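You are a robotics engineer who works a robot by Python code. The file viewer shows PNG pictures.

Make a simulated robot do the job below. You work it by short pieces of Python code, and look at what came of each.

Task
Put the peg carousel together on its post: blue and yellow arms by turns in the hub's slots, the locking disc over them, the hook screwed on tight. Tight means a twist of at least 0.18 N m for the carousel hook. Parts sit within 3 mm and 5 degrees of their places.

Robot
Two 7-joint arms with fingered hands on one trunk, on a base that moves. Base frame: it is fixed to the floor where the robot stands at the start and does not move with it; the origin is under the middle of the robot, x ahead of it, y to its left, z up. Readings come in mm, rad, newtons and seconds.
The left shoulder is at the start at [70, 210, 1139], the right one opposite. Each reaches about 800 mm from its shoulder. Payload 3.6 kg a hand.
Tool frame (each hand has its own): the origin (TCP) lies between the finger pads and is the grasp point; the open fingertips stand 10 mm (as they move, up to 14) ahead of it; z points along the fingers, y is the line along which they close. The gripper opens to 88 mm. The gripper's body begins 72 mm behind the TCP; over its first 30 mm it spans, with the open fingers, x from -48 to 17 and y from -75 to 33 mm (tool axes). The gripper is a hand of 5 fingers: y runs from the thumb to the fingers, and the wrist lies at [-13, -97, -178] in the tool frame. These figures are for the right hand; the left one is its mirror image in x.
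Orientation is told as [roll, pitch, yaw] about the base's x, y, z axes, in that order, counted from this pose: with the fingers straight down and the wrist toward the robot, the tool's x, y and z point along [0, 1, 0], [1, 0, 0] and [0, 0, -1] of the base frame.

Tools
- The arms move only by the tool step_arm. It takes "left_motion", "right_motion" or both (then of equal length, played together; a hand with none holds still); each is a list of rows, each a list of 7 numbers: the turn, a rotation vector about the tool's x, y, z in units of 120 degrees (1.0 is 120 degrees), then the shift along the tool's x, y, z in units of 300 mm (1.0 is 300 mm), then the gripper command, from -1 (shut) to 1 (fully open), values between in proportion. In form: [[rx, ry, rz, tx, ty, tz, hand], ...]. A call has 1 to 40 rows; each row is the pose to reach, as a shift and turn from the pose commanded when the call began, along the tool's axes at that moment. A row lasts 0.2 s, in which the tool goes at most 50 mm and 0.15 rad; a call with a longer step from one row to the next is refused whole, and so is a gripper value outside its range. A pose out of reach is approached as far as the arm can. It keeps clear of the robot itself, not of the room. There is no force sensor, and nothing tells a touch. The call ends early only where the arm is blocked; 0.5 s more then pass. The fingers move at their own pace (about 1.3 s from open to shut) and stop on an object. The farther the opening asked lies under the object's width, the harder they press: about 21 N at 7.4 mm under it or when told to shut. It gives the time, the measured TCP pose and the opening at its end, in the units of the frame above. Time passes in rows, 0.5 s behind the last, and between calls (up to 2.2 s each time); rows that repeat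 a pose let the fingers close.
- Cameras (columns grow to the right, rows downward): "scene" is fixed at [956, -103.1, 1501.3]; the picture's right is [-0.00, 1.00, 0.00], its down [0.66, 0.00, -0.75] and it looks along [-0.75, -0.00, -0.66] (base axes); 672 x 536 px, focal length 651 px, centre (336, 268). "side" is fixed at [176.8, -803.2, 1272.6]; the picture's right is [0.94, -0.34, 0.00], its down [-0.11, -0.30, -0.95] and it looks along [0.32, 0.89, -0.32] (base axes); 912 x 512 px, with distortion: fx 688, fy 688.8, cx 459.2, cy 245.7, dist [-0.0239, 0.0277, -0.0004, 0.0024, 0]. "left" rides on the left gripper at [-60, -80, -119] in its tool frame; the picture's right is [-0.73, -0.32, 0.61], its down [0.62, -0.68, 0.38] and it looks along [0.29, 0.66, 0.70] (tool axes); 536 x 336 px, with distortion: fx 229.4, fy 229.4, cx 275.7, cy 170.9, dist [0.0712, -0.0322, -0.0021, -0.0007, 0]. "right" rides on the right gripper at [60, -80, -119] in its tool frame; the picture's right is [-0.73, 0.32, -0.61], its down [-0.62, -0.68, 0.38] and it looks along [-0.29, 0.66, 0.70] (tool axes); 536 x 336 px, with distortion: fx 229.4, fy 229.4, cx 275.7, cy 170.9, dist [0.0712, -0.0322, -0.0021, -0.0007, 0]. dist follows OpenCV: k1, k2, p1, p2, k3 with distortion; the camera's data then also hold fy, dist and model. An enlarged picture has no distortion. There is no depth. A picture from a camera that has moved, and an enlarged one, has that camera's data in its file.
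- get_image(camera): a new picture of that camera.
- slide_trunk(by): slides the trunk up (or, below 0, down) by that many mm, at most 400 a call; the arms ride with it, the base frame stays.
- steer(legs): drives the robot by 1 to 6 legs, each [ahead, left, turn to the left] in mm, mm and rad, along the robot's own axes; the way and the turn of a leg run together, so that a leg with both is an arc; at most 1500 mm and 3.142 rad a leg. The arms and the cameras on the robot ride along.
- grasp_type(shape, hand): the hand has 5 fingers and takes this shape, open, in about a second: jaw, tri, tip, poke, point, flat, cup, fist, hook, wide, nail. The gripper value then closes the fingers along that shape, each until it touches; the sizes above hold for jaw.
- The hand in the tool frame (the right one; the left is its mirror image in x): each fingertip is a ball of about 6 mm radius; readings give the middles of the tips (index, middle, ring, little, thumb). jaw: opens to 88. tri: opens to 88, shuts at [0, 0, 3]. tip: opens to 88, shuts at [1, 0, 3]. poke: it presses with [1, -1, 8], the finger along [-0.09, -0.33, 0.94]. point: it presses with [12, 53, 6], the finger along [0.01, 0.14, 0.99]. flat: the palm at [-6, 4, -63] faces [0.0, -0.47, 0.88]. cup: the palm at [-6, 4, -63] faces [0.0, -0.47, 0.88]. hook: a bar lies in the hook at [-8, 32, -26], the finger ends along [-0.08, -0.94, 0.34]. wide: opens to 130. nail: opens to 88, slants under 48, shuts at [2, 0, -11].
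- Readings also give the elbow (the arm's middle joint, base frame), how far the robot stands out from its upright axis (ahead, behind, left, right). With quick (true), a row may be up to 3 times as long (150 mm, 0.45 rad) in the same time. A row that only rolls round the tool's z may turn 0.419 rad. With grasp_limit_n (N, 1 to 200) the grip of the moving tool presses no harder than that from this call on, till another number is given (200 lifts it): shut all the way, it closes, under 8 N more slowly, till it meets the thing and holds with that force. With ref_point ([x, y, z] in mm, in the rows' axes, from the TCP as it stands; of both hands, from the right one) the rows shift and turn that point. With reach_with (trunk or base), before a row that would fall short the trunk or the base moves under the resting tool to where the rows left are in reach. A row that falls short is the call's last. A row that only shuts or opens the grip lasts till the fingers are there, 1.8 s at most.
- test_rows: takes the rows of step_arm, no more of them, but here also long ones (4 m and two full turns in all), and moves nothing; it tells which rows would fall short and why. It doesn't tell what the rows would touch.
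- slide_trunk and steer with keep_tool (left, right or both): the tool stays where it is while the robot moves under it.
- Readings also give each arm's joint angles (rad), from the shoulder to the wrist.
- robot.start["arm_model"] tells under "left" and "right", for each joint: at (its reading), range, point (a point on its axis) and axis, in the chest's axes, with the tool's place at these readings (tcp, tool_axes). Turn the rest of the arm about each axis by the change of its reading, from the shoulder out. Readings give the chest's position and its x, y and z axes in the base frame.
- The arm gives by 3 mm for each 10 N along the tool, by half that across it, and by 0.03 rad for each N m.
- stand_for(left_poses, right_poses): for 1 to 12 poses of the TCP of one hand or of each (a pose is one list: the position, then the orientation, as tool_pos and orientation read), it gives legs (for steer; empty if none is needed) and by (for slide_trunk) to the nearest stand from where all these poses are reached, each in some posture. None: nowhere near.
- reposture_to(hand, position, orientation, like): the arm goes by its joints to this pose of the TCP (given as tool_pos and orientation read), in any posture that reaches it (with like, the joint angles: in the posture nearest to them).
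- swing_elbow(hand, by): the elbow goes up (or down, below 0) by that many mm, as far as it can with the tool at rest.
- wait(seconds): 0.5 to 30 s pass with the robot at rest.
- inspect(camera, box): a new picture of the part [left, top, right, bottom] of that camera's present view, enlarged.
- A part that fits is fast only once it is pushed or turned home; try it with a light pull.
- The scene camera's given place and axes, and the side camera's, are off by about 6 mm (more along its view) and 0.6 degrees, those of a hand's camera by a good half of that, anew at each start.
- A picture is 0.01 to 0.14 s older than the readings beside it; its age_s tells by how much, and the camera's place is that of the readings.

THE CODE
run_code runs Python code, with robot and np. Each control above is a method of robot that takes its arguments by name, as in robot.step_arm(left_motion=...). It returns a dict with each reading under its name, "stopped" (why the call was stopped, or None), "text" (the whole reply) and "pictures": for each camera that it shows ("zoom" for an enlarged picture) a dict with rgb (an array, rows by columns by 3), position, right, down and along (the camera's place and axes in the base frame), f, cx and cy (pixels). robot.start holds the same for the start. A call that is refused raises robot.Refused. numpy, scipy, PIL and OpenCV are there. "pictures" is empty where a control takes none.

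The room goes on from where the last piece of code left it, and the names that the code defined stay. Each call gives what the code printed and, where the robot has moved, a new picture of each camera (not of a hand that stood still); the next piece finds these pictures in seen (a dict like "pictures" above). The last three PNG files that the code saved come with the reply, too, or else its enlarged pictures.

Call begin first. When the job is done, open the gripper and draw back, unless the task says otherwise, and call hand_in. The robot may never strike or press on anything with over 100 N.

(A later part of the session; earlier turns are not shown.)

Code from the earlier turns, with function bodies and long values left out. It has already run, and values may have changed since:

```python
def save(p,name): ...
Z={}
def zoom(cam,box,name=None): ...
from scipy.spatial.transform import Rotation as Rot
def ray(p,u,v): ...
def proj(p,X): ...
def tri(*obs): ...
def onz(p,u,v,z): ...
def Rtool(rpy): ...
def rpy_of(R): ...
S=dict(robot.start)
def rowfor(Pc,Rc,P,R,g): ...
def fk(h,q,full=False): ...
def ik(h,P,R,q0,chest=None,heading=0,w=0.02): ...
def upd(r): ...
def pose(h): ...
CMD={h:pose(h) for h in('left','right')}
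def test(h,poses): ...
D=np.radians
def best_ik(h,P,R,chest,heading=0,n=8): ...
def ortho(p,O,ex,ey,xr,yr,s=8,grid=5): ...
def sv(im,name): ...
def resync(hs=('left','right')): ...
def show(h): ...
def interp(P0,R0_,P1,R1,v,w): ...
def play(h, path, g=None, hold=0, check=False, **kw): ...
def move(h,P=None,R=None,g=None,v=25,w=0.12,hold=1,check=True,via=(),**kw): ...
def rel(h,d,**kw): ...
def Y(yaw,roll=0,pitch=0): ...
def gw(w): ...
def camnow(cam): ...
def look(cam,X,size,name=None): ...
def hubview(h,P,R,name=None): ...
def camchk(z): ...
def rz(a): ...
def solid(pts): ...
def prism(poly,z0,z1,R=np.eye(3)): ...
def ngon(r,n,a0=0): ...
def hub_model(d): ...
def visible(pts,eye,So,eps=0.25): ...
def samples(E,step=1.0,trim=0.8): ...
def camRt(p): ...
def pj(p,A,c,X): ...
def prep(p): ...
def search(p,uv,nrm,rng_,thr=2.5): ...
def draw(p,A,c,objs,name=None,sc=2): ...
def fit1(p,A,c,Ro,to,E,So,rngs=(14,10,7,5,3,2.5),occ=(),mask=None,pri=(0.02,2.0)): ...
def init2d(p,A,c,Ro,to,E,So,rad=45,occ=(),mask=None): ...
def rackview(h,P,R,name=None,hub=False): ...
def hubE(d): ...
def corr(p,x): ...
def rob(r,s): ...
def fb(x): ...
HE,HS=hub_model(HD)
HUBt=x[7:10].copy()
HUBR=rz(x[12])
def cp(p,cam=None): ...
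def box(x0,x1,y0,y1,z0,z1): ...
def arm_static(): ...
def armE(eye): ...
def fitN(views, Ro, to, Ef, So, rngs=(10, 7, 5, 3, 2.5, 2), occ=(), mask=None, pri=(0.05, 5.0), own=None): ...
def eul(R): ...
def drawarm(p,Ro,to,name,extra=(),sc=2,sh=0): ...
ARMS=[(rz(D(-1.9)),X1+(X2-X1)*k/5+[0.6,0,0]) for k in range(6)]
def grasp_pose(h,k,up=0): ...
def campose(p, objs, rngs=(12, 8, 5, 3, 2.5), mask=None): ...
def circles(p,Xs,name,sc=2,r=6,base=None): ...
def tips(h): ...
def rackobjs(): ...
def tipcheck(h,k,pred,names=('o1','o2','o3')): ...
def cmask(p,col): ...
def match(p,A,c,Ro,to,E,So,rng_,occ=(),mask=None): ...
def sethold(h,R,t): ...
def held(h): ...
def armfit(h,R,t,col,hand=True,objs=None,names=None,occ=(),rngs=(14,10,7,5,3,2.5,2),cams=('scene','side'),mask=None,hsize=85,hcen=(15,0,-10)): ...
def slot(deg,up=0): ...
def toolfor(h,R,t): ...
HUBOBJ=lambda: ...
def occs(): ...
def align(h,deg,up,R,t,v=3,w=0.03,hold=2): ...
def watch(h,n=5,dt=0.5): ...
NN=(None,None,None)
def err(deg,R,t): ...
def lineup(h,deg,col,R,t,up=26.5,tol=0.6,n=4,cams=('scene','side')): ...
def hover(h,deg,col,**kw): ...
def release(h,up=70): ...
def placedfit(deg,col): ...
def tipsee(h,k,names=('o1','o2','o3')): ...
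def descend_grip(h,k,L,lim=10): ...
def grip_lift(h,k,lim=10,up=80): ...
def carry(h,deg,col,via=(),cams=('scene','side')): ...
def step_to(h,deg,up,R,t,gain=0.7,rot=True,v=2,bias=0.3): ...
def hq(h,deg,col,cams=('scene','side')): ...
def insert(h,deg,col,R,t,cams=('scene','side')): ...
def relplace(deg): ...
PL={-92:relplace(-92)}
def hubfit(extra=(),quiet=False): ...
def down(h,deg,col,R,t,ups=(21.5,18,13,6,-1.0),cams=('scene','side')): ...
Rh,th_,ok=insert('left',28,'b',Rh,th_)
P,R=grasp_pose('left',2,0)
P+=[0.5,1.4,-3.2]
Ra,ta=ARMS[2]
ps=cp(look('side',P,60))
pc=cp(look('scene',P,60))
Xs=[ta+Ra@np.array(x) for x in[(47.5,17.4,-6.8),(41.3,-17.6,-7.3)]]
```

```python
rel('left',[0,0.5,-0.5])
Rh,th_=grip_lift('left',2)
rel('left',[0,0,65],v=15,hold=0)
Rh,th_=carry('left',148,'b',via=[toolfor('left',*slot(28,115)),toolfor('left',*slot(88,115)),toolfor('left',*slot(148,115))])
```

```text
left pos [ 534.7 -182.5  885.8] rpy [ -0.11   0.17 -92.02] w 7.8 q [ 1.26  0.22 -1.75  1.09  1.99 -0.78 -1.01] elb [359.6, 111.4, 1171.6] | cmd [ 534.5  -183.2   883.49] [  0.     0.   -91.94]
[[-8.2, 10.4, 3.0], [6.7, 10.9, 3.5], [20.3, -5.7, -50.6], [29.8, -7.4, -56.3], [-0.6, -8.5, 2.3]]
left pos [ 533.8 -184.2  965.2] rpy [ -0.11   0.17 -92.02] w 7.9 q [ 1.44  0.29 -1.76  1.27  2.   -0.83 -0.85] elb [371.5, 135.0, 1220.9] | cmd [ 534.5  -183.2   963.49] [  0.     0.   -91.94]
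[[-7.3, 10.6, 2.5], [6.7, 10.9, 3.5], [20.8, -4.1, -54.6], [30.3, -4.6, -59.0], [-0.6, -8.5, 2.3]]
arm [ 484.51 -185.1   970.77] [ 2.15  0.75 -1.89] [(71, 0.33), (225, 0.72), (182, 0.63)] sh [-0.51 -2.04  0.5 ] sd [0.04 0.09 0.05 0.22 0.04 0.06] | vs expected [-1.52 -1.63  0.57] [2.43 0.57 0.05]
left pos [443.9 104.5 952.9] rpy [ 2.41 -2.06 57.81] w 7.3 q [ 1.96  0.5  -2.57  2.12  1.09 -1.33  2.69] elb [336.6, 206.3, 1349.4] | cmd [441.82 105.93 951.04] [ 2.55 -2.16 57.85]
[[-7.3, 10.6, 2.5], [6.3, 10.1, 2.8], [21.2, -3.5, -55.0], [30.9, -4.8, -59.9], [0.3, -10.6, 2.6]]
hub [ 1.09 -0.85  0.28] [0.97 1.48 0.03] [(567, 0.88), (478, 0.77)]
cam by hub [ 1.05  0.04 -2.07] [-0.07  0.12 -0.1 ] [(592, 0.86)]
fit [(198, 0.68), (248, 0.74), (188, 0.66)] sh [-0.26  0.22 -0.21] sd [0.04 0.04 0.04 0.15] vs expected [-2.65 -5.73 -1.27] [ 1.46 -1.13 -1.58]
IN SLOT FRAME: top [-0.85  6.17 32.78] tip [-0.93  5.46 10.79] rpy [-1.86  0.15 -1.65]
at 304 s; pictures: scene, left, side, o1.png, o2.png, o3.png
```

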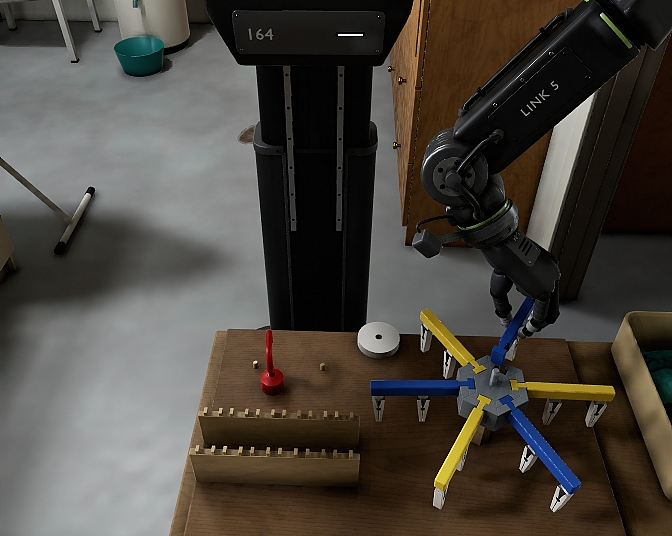

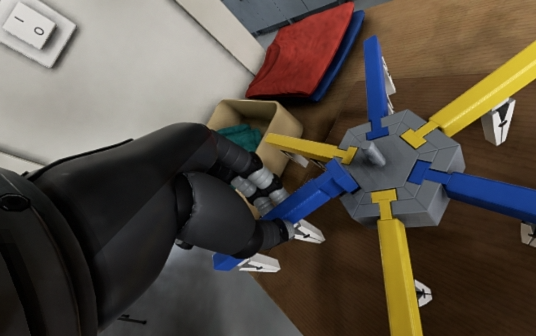

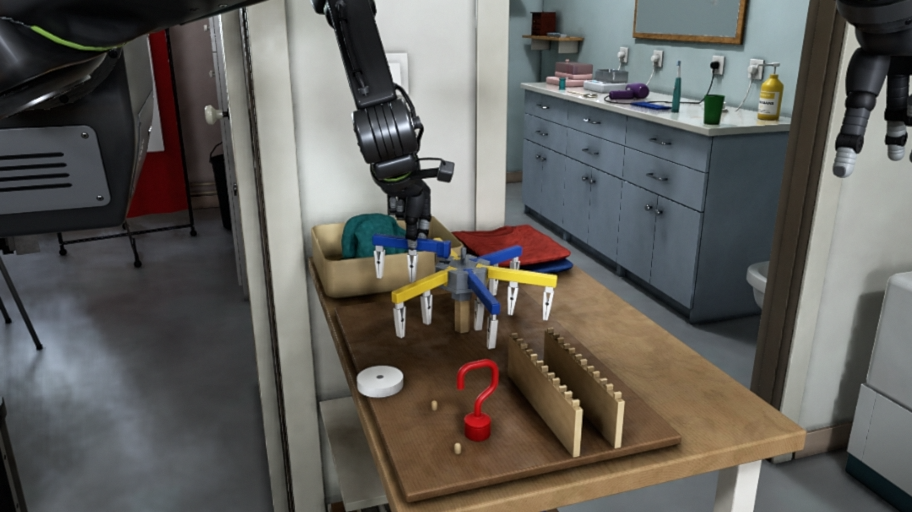

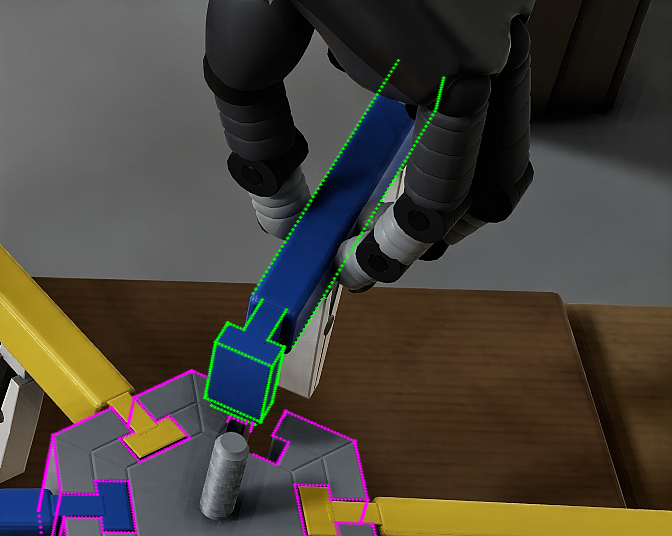

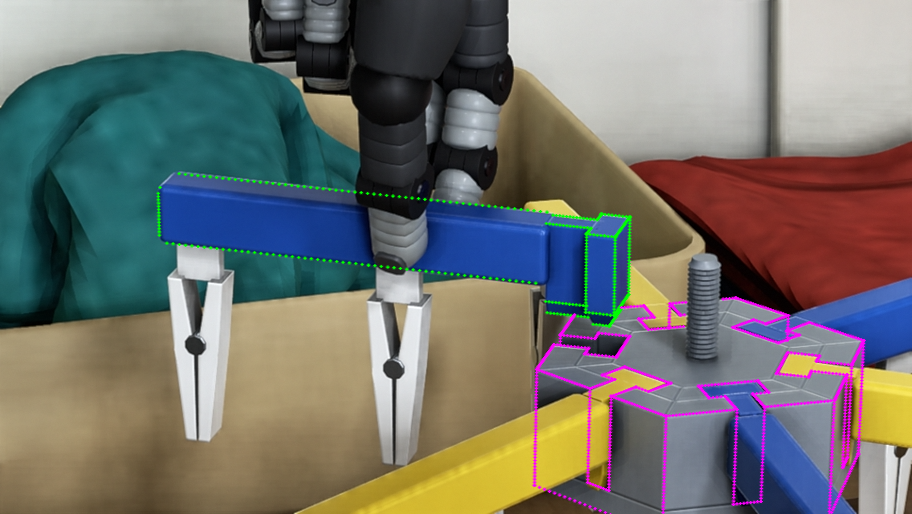

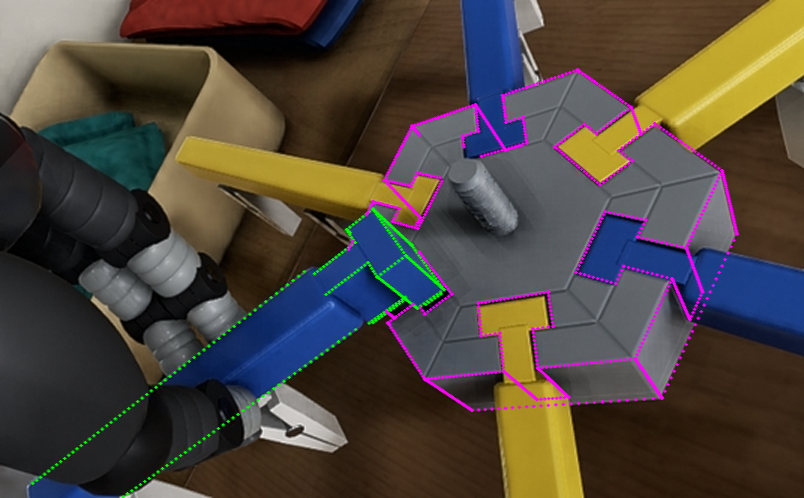

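```python
Rh,th_,ok=insert('left',148,'b',Rh,th_);print(ok);show('left')
```

```text
top [ 1.72  0.51 26.33] tip [1.72 0.39 4.33] rpy [-0.31 -0.01 -0.6 ] | hub [ 1.08 -0.84  0.26] [0.93 1.42 0.03] [(55 | fit [(187, 0.61), (248, 0.74), (185, 0.65)] 
top [ 1.45  0.54 26.78] tip [1.46 0.33 4.78] rpy [-0.53 -0.02 -0.1 ] | hub [ 1.08 -0.84  0.27] [0.94 1.43 0.02] [(55 | fit [(182, 0.67), (250, 0.69), (187, 0.66)] 
top [ 1.17  0.68 25.83] tip [1.19 0.52 3.83] rpy [-0.44 -0.06 -0.1 ] | hub [ 1.08 -0.84  0.26] [0.92 1.42 0.02] [(55 | fit [(179, 0.65), (249, 0.68), (188, 0.64)] 
top [ 0.76  0.92 26.36] tip [0.78 0.79 4.36] rpy [-0.33 -0.04 -0.07] | hub [ 1.09 -0.84  0.26] [0.93 1.43 0.02] [(55 | fit [(175, 0.62), (250, 0.74), (190, 0.65)] 
top [ 0.86 -0.31 21.89] tip [ 0.81 -0.24 -0.11] rpy [ 0.19  0.13 -0.35] | hub [ 1.09 -0.85  0.27] [0.94 1.43 0.02] [(55 | fit [(169, 0.67), (231, 0.68), (186, 0.61)] 
top [ 0.16 -0.57 18.16] tip [ 0.08 -0.45 -3.84] rpy [0.31 0.21 0.81] | hub [ 1.19 -0.78  0.26] [ 0.87  1.51 -0.03] [ | fit [(146, 0.63), (187, 0.71), (147, 0.6)] 
top [-0.14 -0.41 12.61] tip [-0.25 -0.47 -9.39] rpy [-0.16  0.29  0.7 ] | hub [ 1.26 -0.67  0.27] [0.91 1.53 0.01] [(55 | fit [(136, 0.59), (172, 0.65), (130, 0.61)] 
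top [ 0.13 -0.35  6.09] tip [  0.17  -0.06 -15.9 ] rpy [ 0.75 -0.1  -0.53] | hub [ 1.27 -0.59  0.25] [ 0.92  1.5  -0.01] [ | fit [(111, 0.59), (156, 0.76), (109, 0.57)] 
top [-0.1  -0.1  -0.25] tip [ -0.12  -0.39 -22.25] rpy [-0.75  0.05 -0.64] | hub [ 1.28 -0.6   0.26] [ 0.94  1.53 -0.01] [ | fit [(61, 0.49), (99, 0.78), (55, 0.46)] 
True
left pos [445.9 110.1 919.6] rpy [ 3.09 -1.09 58.44] w 8.0 q [ 1.86  0.5  -2.57  2.04  1.05 -1.29  2.69] elb [342.7, 206.3, 1324.3] | cmd [444.63 110.44 918.01] [ 3.01 -1.19 58.88]
at 313 s; pictures: scene, left, side, o1.png, o2.png, o3.png
```

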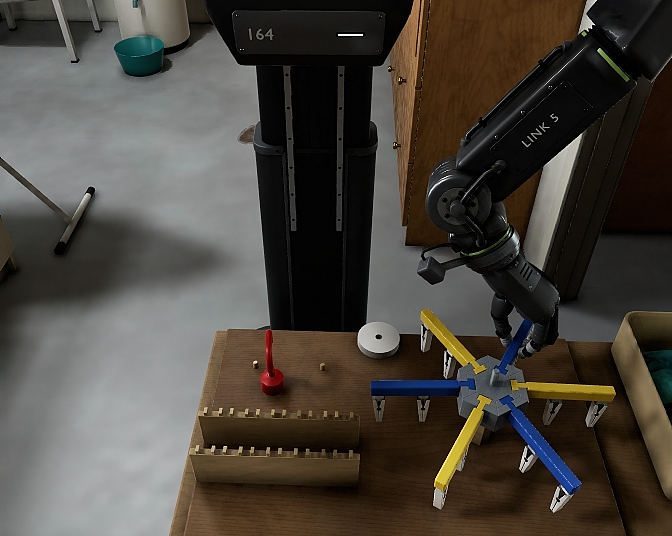

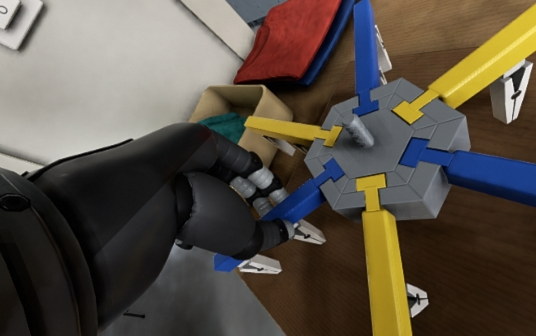

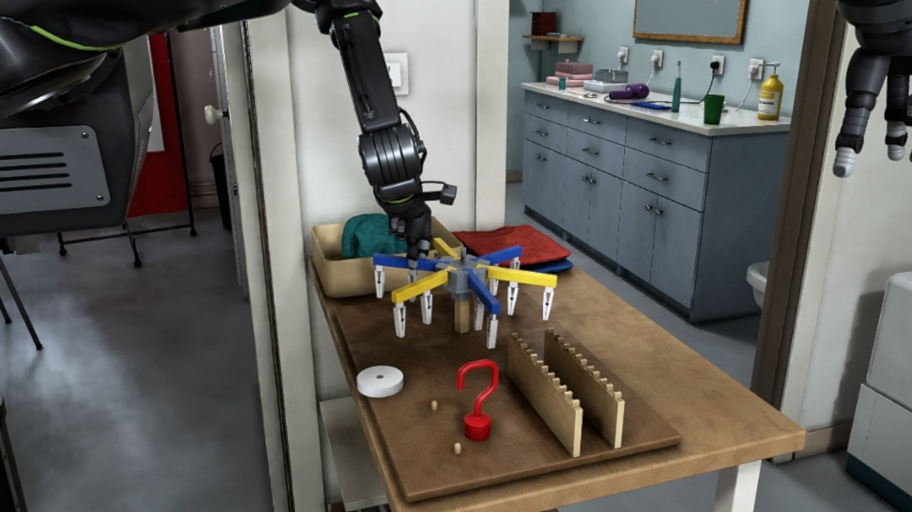

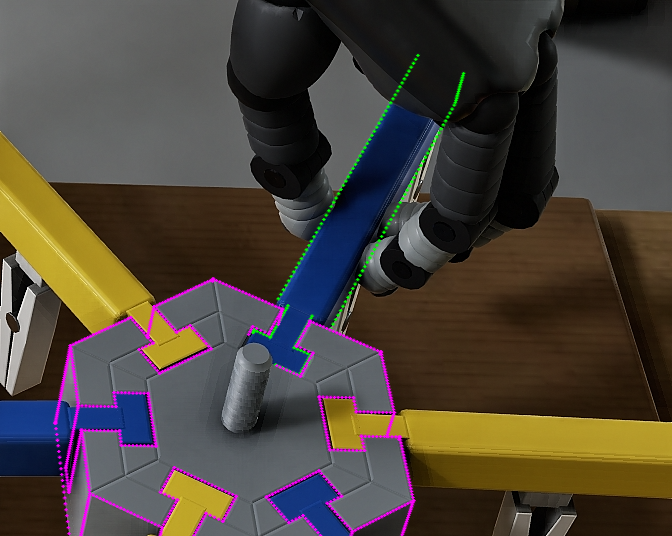

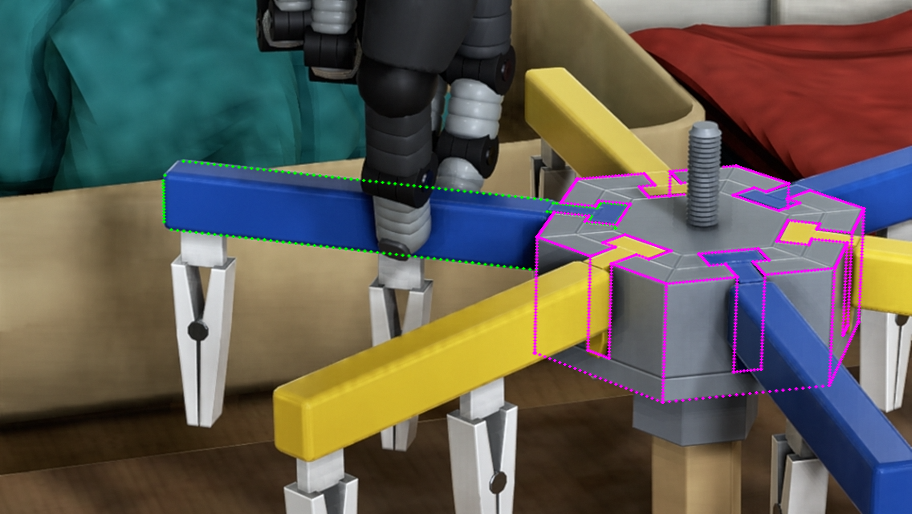

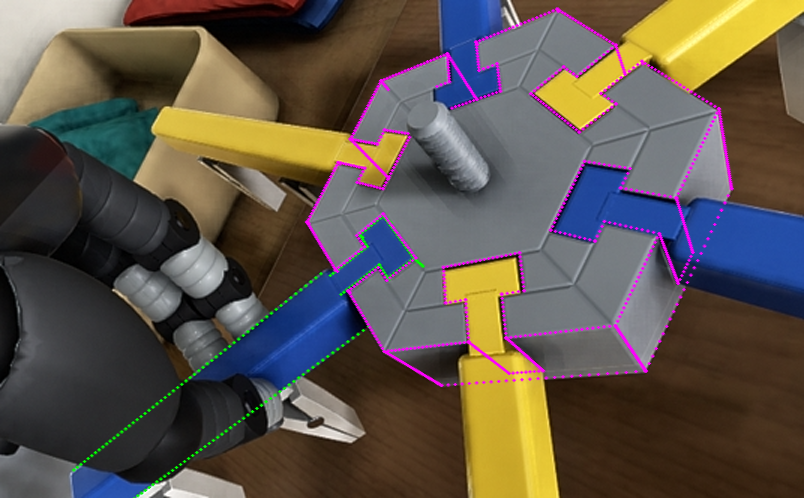

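```python
release('left',90);PL[148]=relplace(148)
move('left',[520,130,1080],Y(-10),g=1);show('left')
placedfit(148,'b')
dc,e=tri((cp(Z['c_arms'],'scene'),549,68),(cp(Z['s_hook'],'side'),232,136));print(dc,e)
pc=cp(look('scene',dc,90));ps=cp(look('side',dc,70))
sv(ortho(pc,dc,[1,0,0],[0,1,0],(-45,45),(-45,45),s=8),'o1')
d=dc-ps['position'];d[2]=0;d/=np.linalg.norm(d);ex=np.array([d[1],-d[0],0])
sv(ortho(ps,dc,ex,[0,0,1],(-50,50),(-35,20),s=9),'o2')
hb,e=tri((cp(Z['c_arms'],'scene'),276,167),(cp(Z['s_hook'],'side'),649,303));print(hb,e)
p=cp(look('side',hb+[0,0,20],110));a=D(-1.9)
sv(ortho(p,hb,[np.cos(a),np.sin(a),0],[0,0,1],(-45,45),(-35,75),s=8),'o3')
```

```text
left pos [ 445.1  110.7 1010. ] rpy [ 3.04 -0.97 58.96] w 33.2 q [ 2.1   0.6  -2.5   2.17  1.22 -1.4   2.54] elb [307.8, 231.1, 1380.9] | cmd [ 444.63  110.44 1008.01] [ 3.01 -1.19 58.88]
left pos [ 519.   129.9 1081.7] rpy [-0.06  0.06 -9.8 ] w 80.8 q [ 2.07  1.16 -2.19  2.04  1.19 -0.86  0.86] elb [203.9, 343.3, 1320.0] | cmd [ 520.  130. 1080.] [  0.   0. -10.]
hub [ 0.37 -0.05  0.09] [ 0.08  0.07 -0.43] [(531, 0.86), (475, 0.8)]
placed 148 [ 0.65 -0.16 -0.33] [ 1.16  2.81 -0.08] [(111, 0.85), (116, 0.97)]
[350.   -44.43 828.52] [0.12, 0.12]
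[ 427.85 -186.15  839.71] [0.03, 0.03]
at 325 s; pictures: scene, left, side, o1.png, o2.png, o3.png
```

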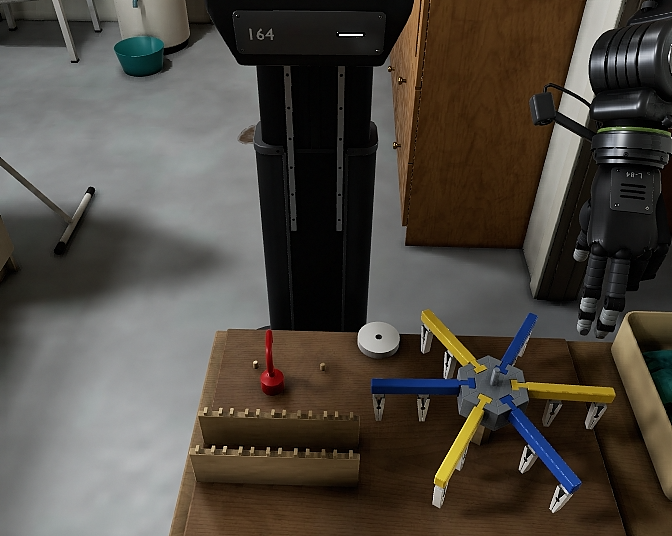

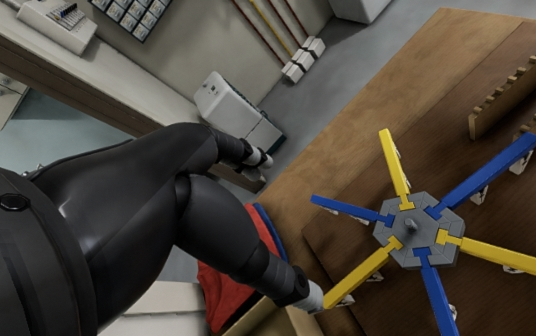

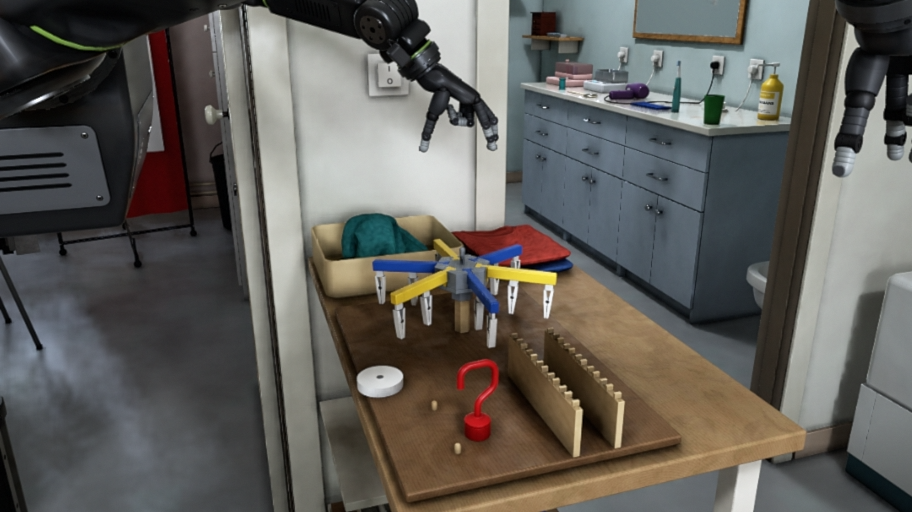

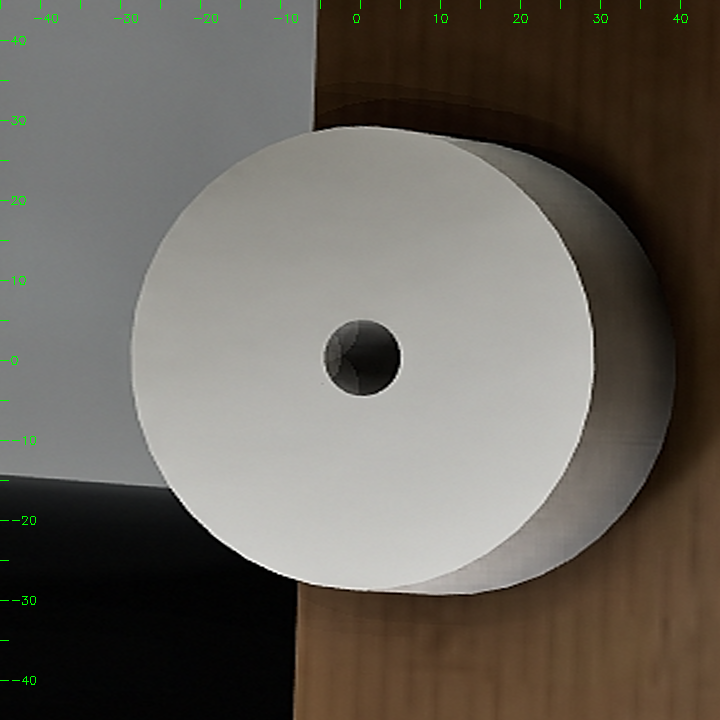

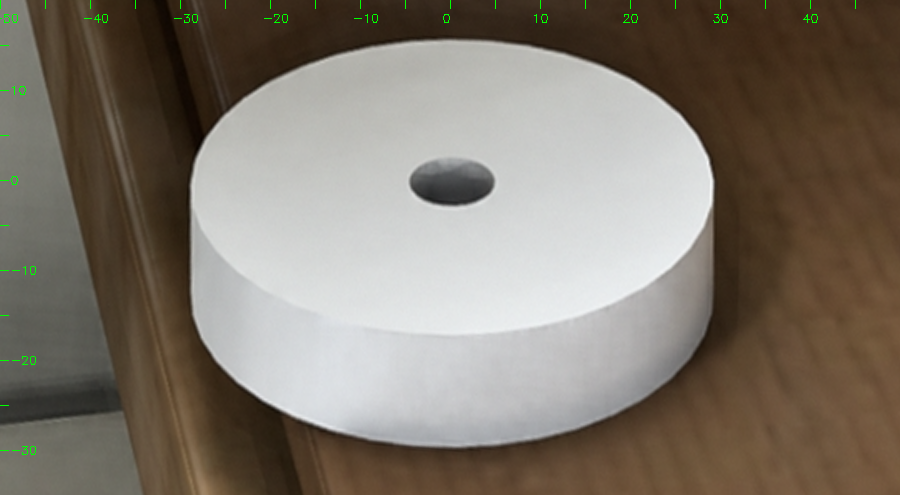

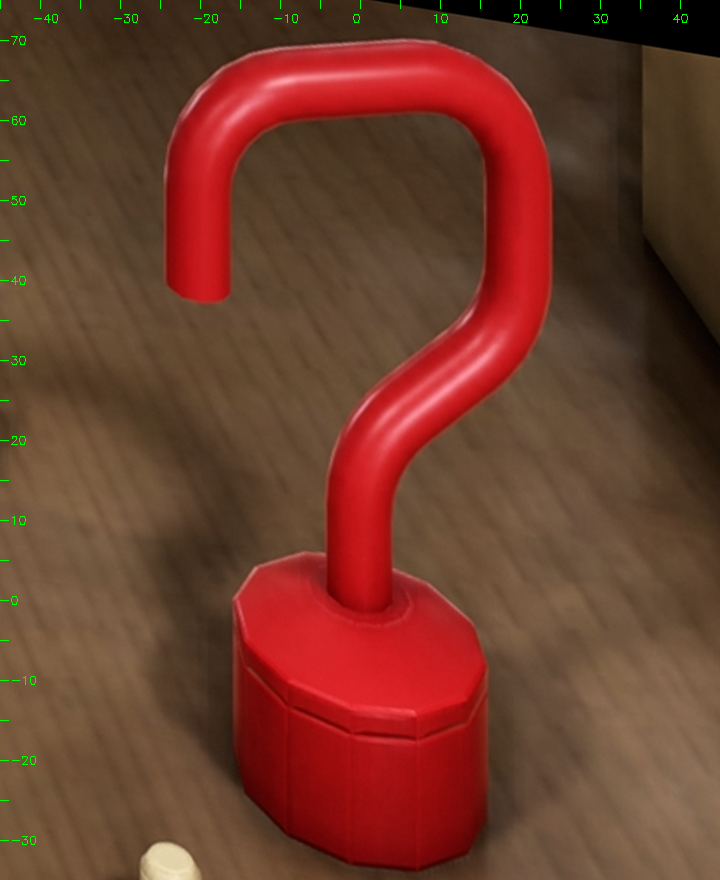

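```python
move('left',[650,150,1140],Y(-15));print(S['stands out'])
r=upd(robot.steer(legs=[[0,95,0]]));print(r['stopped'],r['robot x, y, heading'],r['chest position']);upd(robot.wait(seconds=1));resync()
DC=dc+[0.3,0.3,0]
Rd=Y(-8)
print(test('right',[(np.array([450,-150,1050]),Y(0)),(DC+[0,0,150],Rd),(DC+[0,0,0],Rd),(DC+[0,0,170],Rd),(HUBt+[0,0,70],Y(10)),(HUBt+[0,0,10],Y(10))]))
move('right',DC+[0,0,40],Rd,via=[([450,-150,1050],Y(0)),(DC+[0,0,170],Rd)],g=gw(74),v=20,hold=3);show('right');print(S['right_fingertips'])
```

```text
[716.0, 267.0, 496.0, 495.0]
None [0.9, -46.7, -0.002] [5.0, -47.5, 1267.7]
every row is in reach
right fingertips at the last pose, as now bent (base frame): [[551.0, 86.0, 928.0], [556.0, 72.0, 927.0], [503.0, 49.0, 977.0], [504.0, 40.0, 983.0], [456.0, 62.0, 930.0]]
right pos [349.2 -43.5 867. ] rpy [-0.11 -0.23 -7.79] w 75.0 q [ 1.58 -0.07 -2.4   2.09  0.69 -1.41  2.64] elb [375.4, -217.5, 1245.1] | cmd [350.3  -44.13 868.52] [ 0.  0. -8.]
[[7.1, 42.7, 2.9], [-7.5, 42.8, 3.0], [-20.6, -5.0, -46.3], [-29.4, -7.2, -51.2], [-0.5, -44.2, 2.8]]
at 341 s; pictures: scene, right, left, side
```

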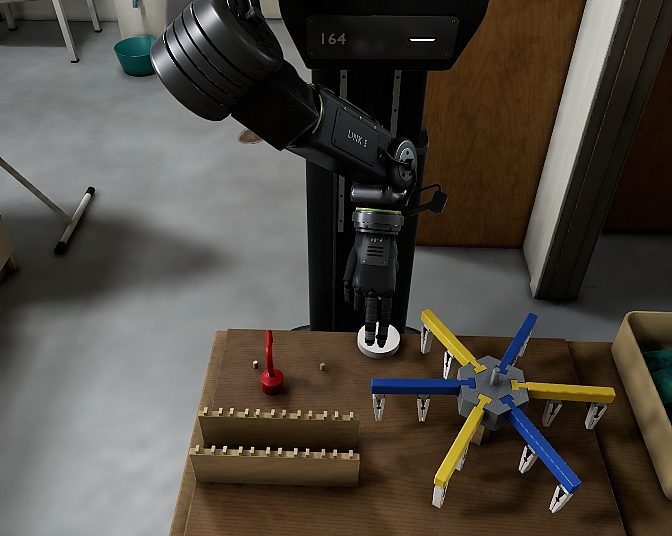

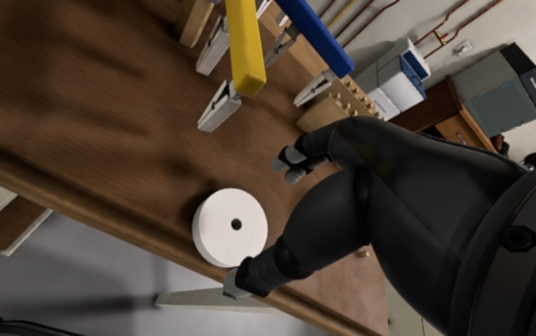

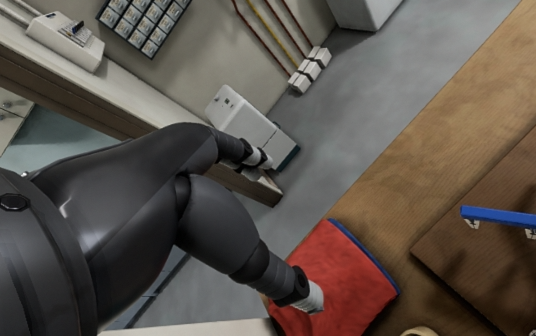

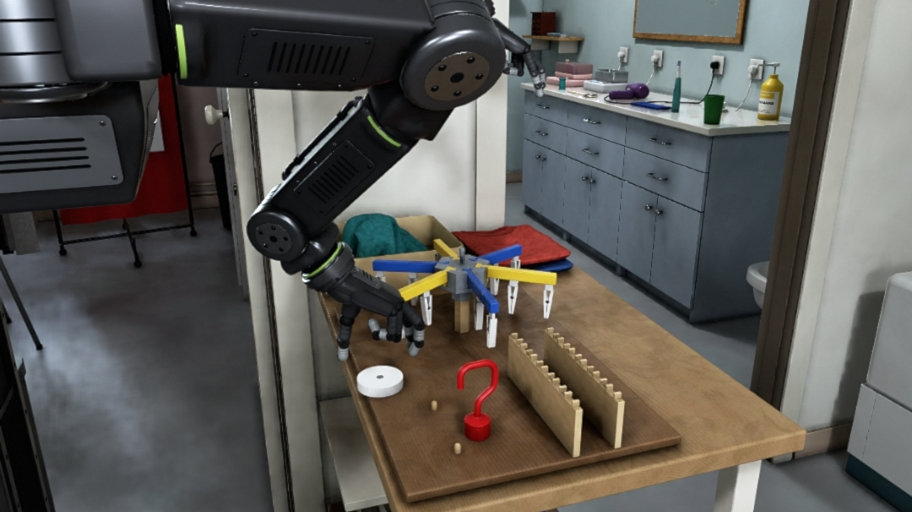

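```python
move('right',DC+[0,0,8],Rd,v=8,hold=2);show('right')
P=CMD['right'][0]
ph=cp(look('right',P+[0,0,-6],110));ps=cp(look('side',P,70));pc=cp(look('scene',P,110))
T=tips('right');print([X-DC for X in T])
circles(ph,T,'o1');circles(ps,T,'o2',1);circles(pc,T,'o3',1);
```

```text
right pos [351.2 -45.  836.1] rpy [-0.11 -0.23 -7.79] w 75.0 q [ 1.48 -0.05 -2.43  2.    0.61 -1.41  2.61] elb [372.9, -219.6, 1213.4] | cmd [350.3  -44.13 836.52] [ 0.  0. -8.]
[array([44.17,  0.37,  4.84]), array([ 42.29, -14.11,   4.77]), array([-42.95,   4.62,   4.61])]
at 345 s; pictures: scene, right, side, o1.png, o2.png, o3.png
```

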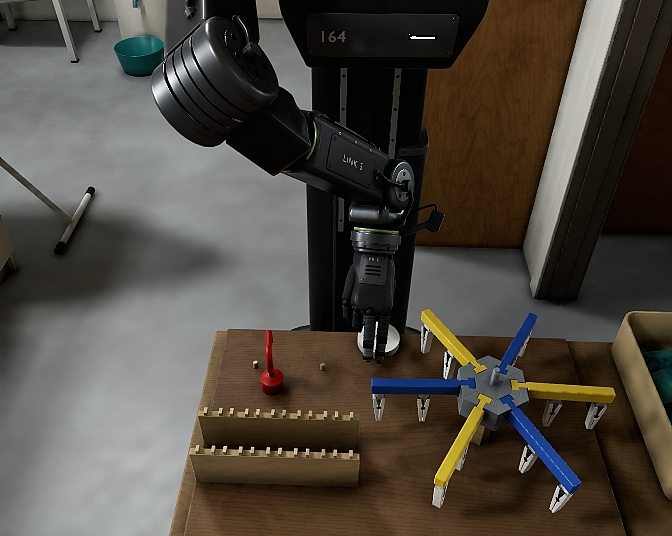

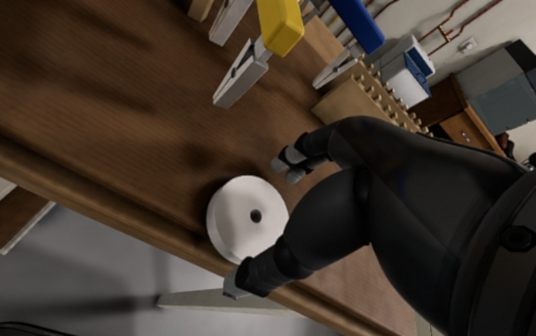

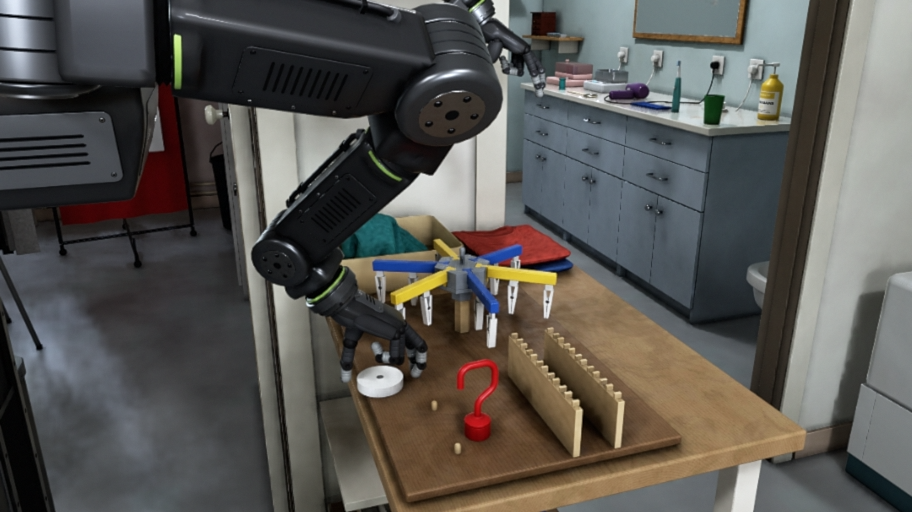

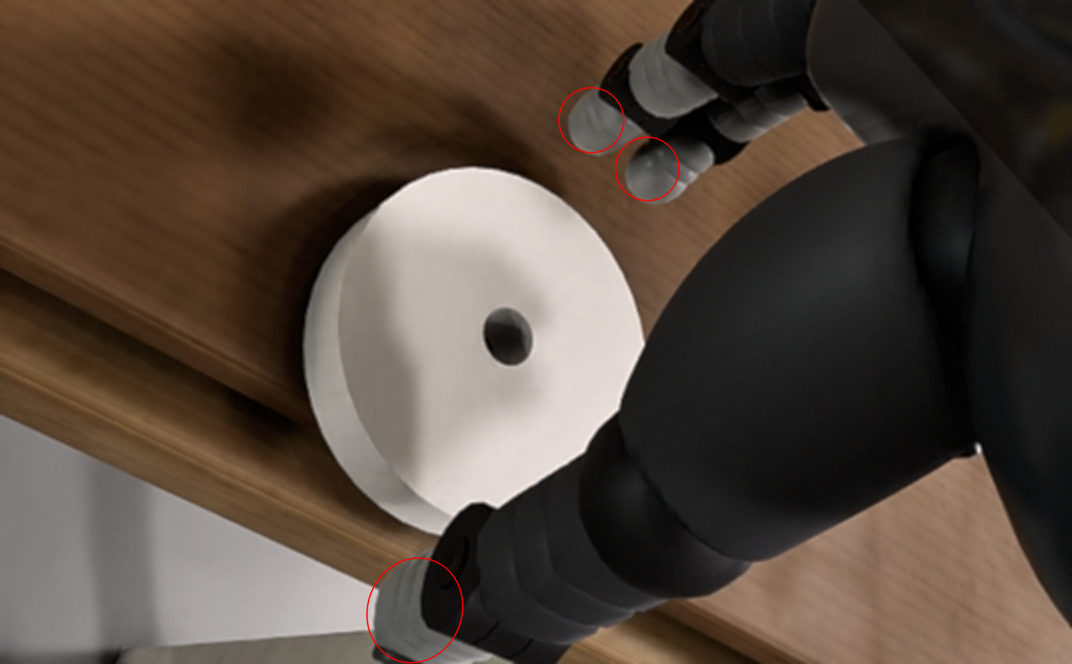

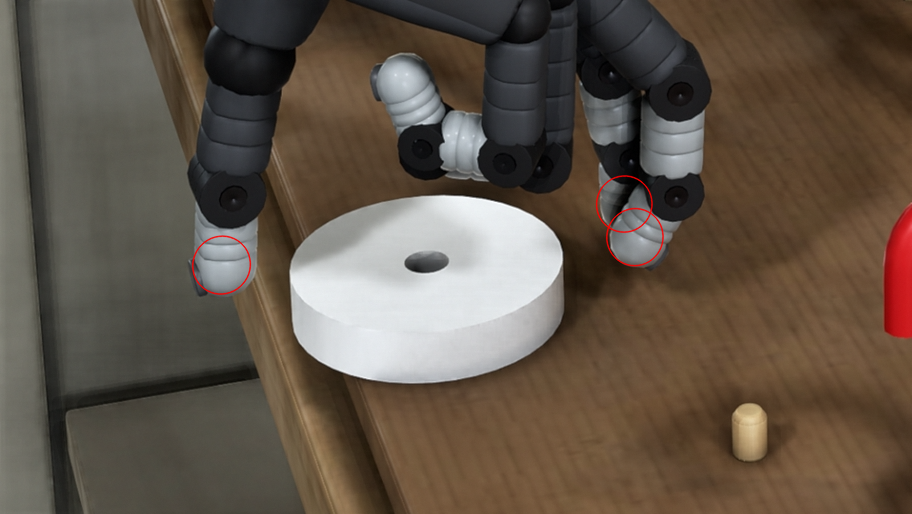

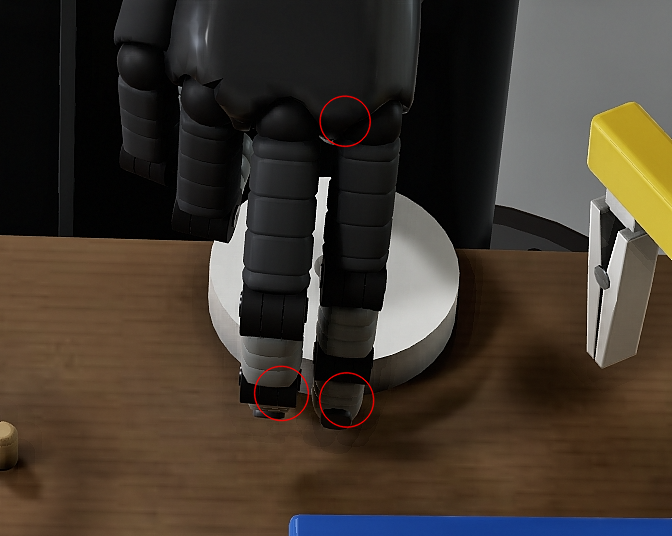

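```python
rel('right',[-0.5,2.2,0],g=gw(68),hold=2);rel('right',[0,0,-9.7],v=3,hold=2);show('right')
P=CMD['right'][0];ps=cp(look('side',P,70));circles(ps,tips('right'),'o1',1)
move('right',None,None,g=-1,hold=4,check=False,grasp_limit_n=10);show('right');print(S['right_fingertips'])
ps=cp(look('side',P,70));circles(ps,tips('right'),'o2',1)
rel('right',[0,0,20],v=4,hold=2);show('right');print(S['right_fingertips'])
ps=cp(look('side',P+[0,0,15],70));circles(ps,tips('right'),'o3',1);
```

```text
right pos [350.6 -42.2 826.8] rpy [-0.11 -0.23 -7.79] w 68.2 q [ 1.44 -0.04 -2.42  1.97  0.6  -1.42  2.59] elb [370.3, -223.4, 1203.7] | cmd [349.8  -41.93 826.82] [ 0.  0. -8.]
right pos [350.8 -42.4 826.8] rpy [-0.11 -0.23 -7.79] w 51.2 q [ 1.44 -0.04 -2.42  1.97  0.6  -1.42  2.59] elb [370.3, -223.4, 1203.7] | cmd [349.8  -41.93 826.82] [ 0.  0. -8.]
[[8.1, 33.3, 4.1], [-7.3, 32.1, 3.0], [-21.2, -5.2, -53.3], [-29.7, -6.1, -56.9], [0.3, -30.0, 2.4]]
right pos [349.8 -43.1 847.5] rpy [-0.11 -0.23 -7.79] w 51.2 q [ 1.5  -0.04 -2.41  2.02  0.64 -1.42  2.6 ] elb [371.8, -222.6, 1221.6] | cmd [349.8  -41.93 846.82] [ 0.  0. -8.]
[[8.1, 33.3, 4.1], [-7.3, 32.1, 3.0], [-20.9, -4.1, -54.3], [-31.2, -5.1, -58.7], [0.3, -30.0, 2.4]]
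at 356 s; pictures: scene, right, side, o1.png, o2.png, o3.png
```

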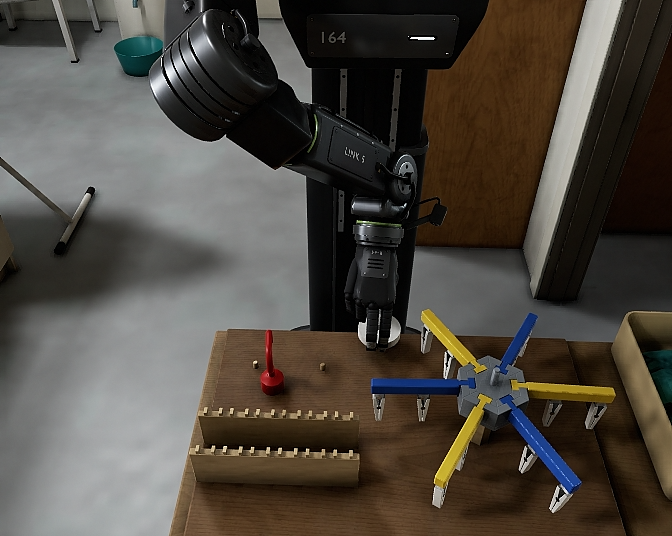

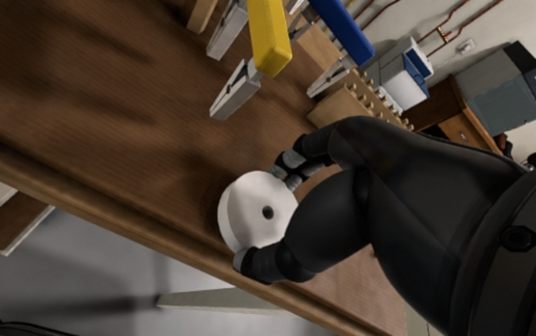

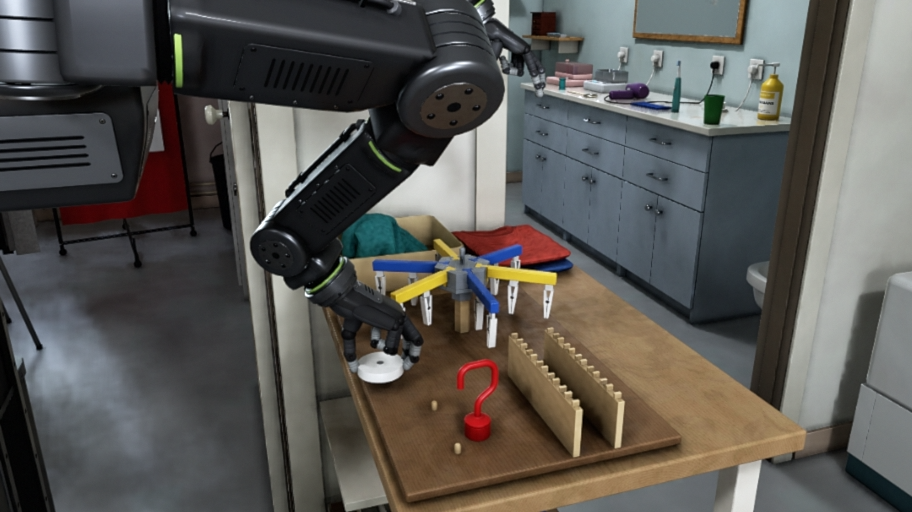

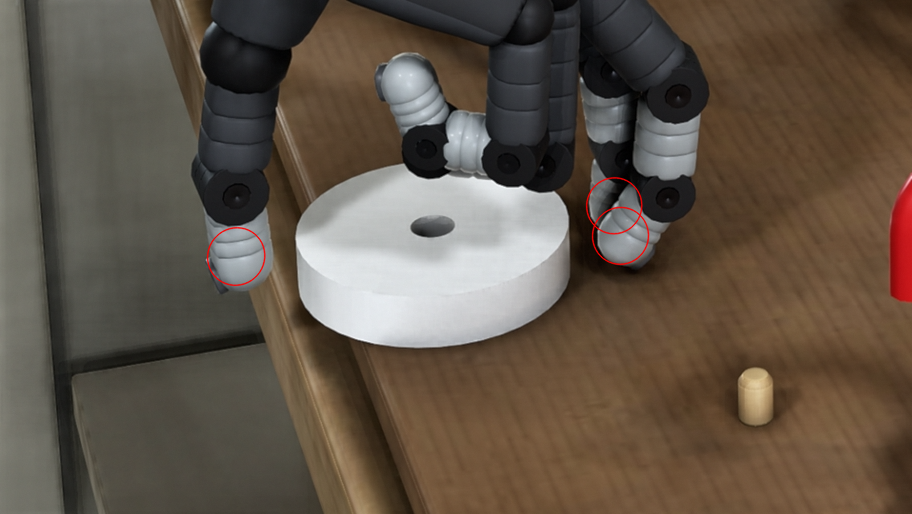

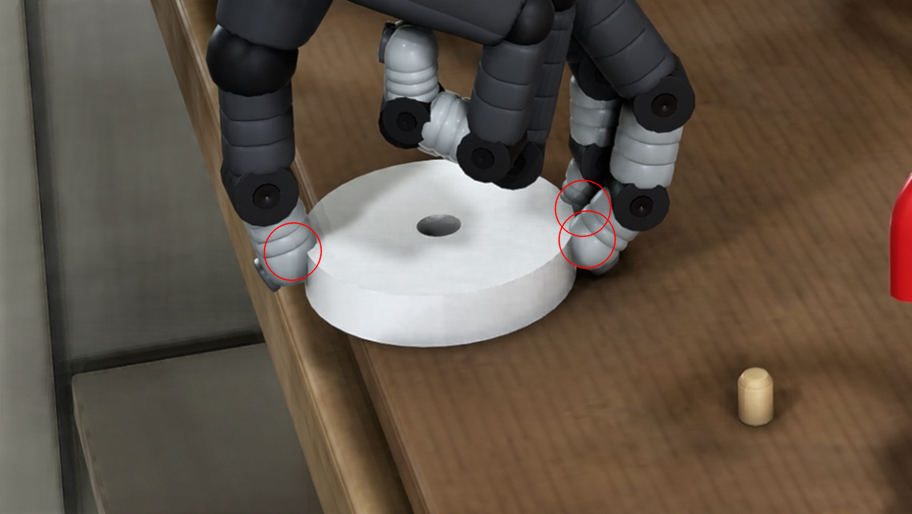

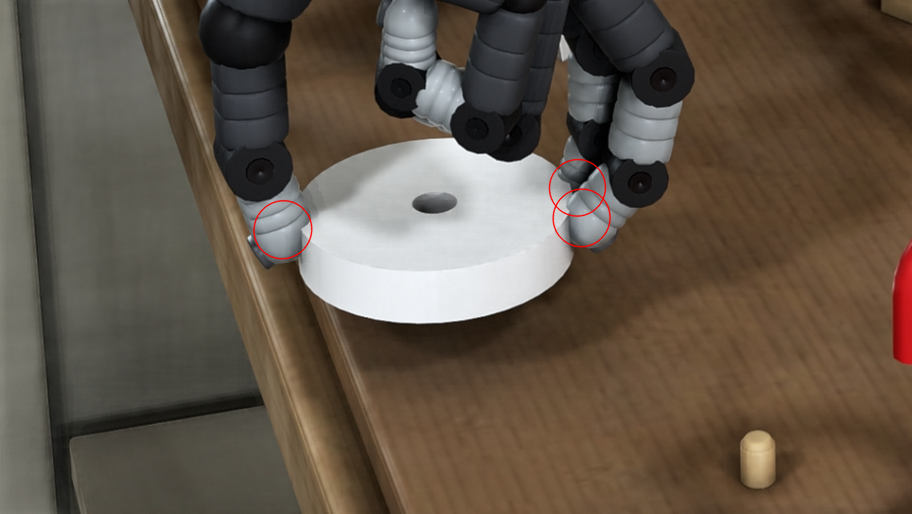

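```python
def circ(r,z,n=60,a0=0):
    q=np.array([(x,y,z) for x,y in ngon(r,n,a0)]);return np.stack([q,np.roll(q,-1,0)],1)
DE=np.concatenate([circ(29,0,72),circ(29,-12,72),circ(4.75,0,24)]);DS=[prism(ngon(29,48),-12,0)]
def discE(eye):
    a=np.arctan2(eye[1],eye[0]);b=np.arccos(min(1,29/np.hypot(eye[0],eye[1])))
    return np.concatenate([DE,[[[29*np.cos(a+s*b),29*np.sin(a+s*b),z] for z in(0,-12)] for s in(1,-1)]])
def noyaw(R,Rref):
    z=R[:,2];ax=np.cross(Rref[:,2],z);n=np.linalg.norm(ax);return (Rot.from_rotvec(ax/max(n,1e-9)*np.arcsin(n)).as_matrix())@Rref
def discfit(h,R,t,names=('o1','o2','o3'),rngs=(20,14,10,7,5,3,2.5,2),usehub=True):
    vs=[cp(look(c_,t+[0,0,-15],100 if c_=='scene' else 80)) for c_ in('scene','side')]+[cp(look(h,t+[0,0,-10],110))]
    R2,t2,q=fitN(vs,R,t,discE,DS,own=[0,0,1.5],rngs=rngs,pri=(0.05,20.));R2=noyaw(R2,R)
    print('disc',t2,eul(R2),q['q'],'sh',q['sh'][-1],'| in hub: bottom',HUBR.T@(t2-12*R2[:,2]-HUBt),'axis',np.degrees(HUBR.T@R2[:,2])[:2])
    for i,(p,n) in enumerate(zip(vs,names)):
        A,c=camRt(p);c=c+q['sh'][i]
        if n: draw(p,A,c,[(R2,t2,discE(R2.T@(c-t2)),DS),(HUBR,HUBt,HE,HS)],n,1.5 if i==2 else 1)
    return R2,t2
Rd_,td_=discfit('right',np.eye(3),DC+[0,0,20],names=NN);sethold('right',Rd_,td_)
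Rgoal=noyaw(HUBR,rz(D(18)))
P1,R1=toolfor('right',Rgoal,HUBt+HUBR@[0,0,75]);P2,R2=toolfor('right',Rgoal,HUBt+HUBR@[0,0,45])
Pc=CMD['right'][0].copy()
move('right',P2,R2,via=[(Pc+[-5,-10,40],None),(np.array([Pc[0]-5,Pc[1]-10,P1[2]]),None),(P1,R1)],v=15,hold=3);show('right');print(S['right_fingertips'])
hubfit();Rd_,td_=discfit('right',*held('right'))
```

```text
disc [351.45 -44.13 848.3 ] [ 0.07 -0.13 -0.  ] [(194, 0.62), (222, 0.76), (171, 0.63)] sh [ 1.15 -0.64 -1.43] | in hub: bottom [-188.82  -31.15  -85.04] axis [-0.18  0.1 ]
right pos [505.9  71.8 962.9] rpy [0.   0.29 9.8 ] w 50.2 q [ 1.62 -0.02 -2.    1.56  0.91 -1.12  1.71] elb [376.9, -223.5, 1264.1] | cmd [502.18  72.53 964.82] [-0.    0.18 10.  ]
[[8.3, 32.9, 2.8], [-7.3, 32.1, 3.0], [-20.5, -3.2, -54.8], [-31.2, -5.1, -58.7], [0.9, -31.2, 3.2]]
hub [ 0.31 -0.01  0.04] [-0.02 -0.05 -0.46] [(462, 0.69), (491, 0.85)]
disc [505.17  71.52 964.98] [ 1.25  0.1  18.  ] [(140, 0.47), (218, 0.75), (168, 0.62)] sh [ 0.38 -0.15 -1.02] | in hub: bottom [ 1.02  0.26 31.74] axis [-0.07 -1.29]
at 368 s; pictures: scene, right, side, o1.png, o2.png, o3.png
```

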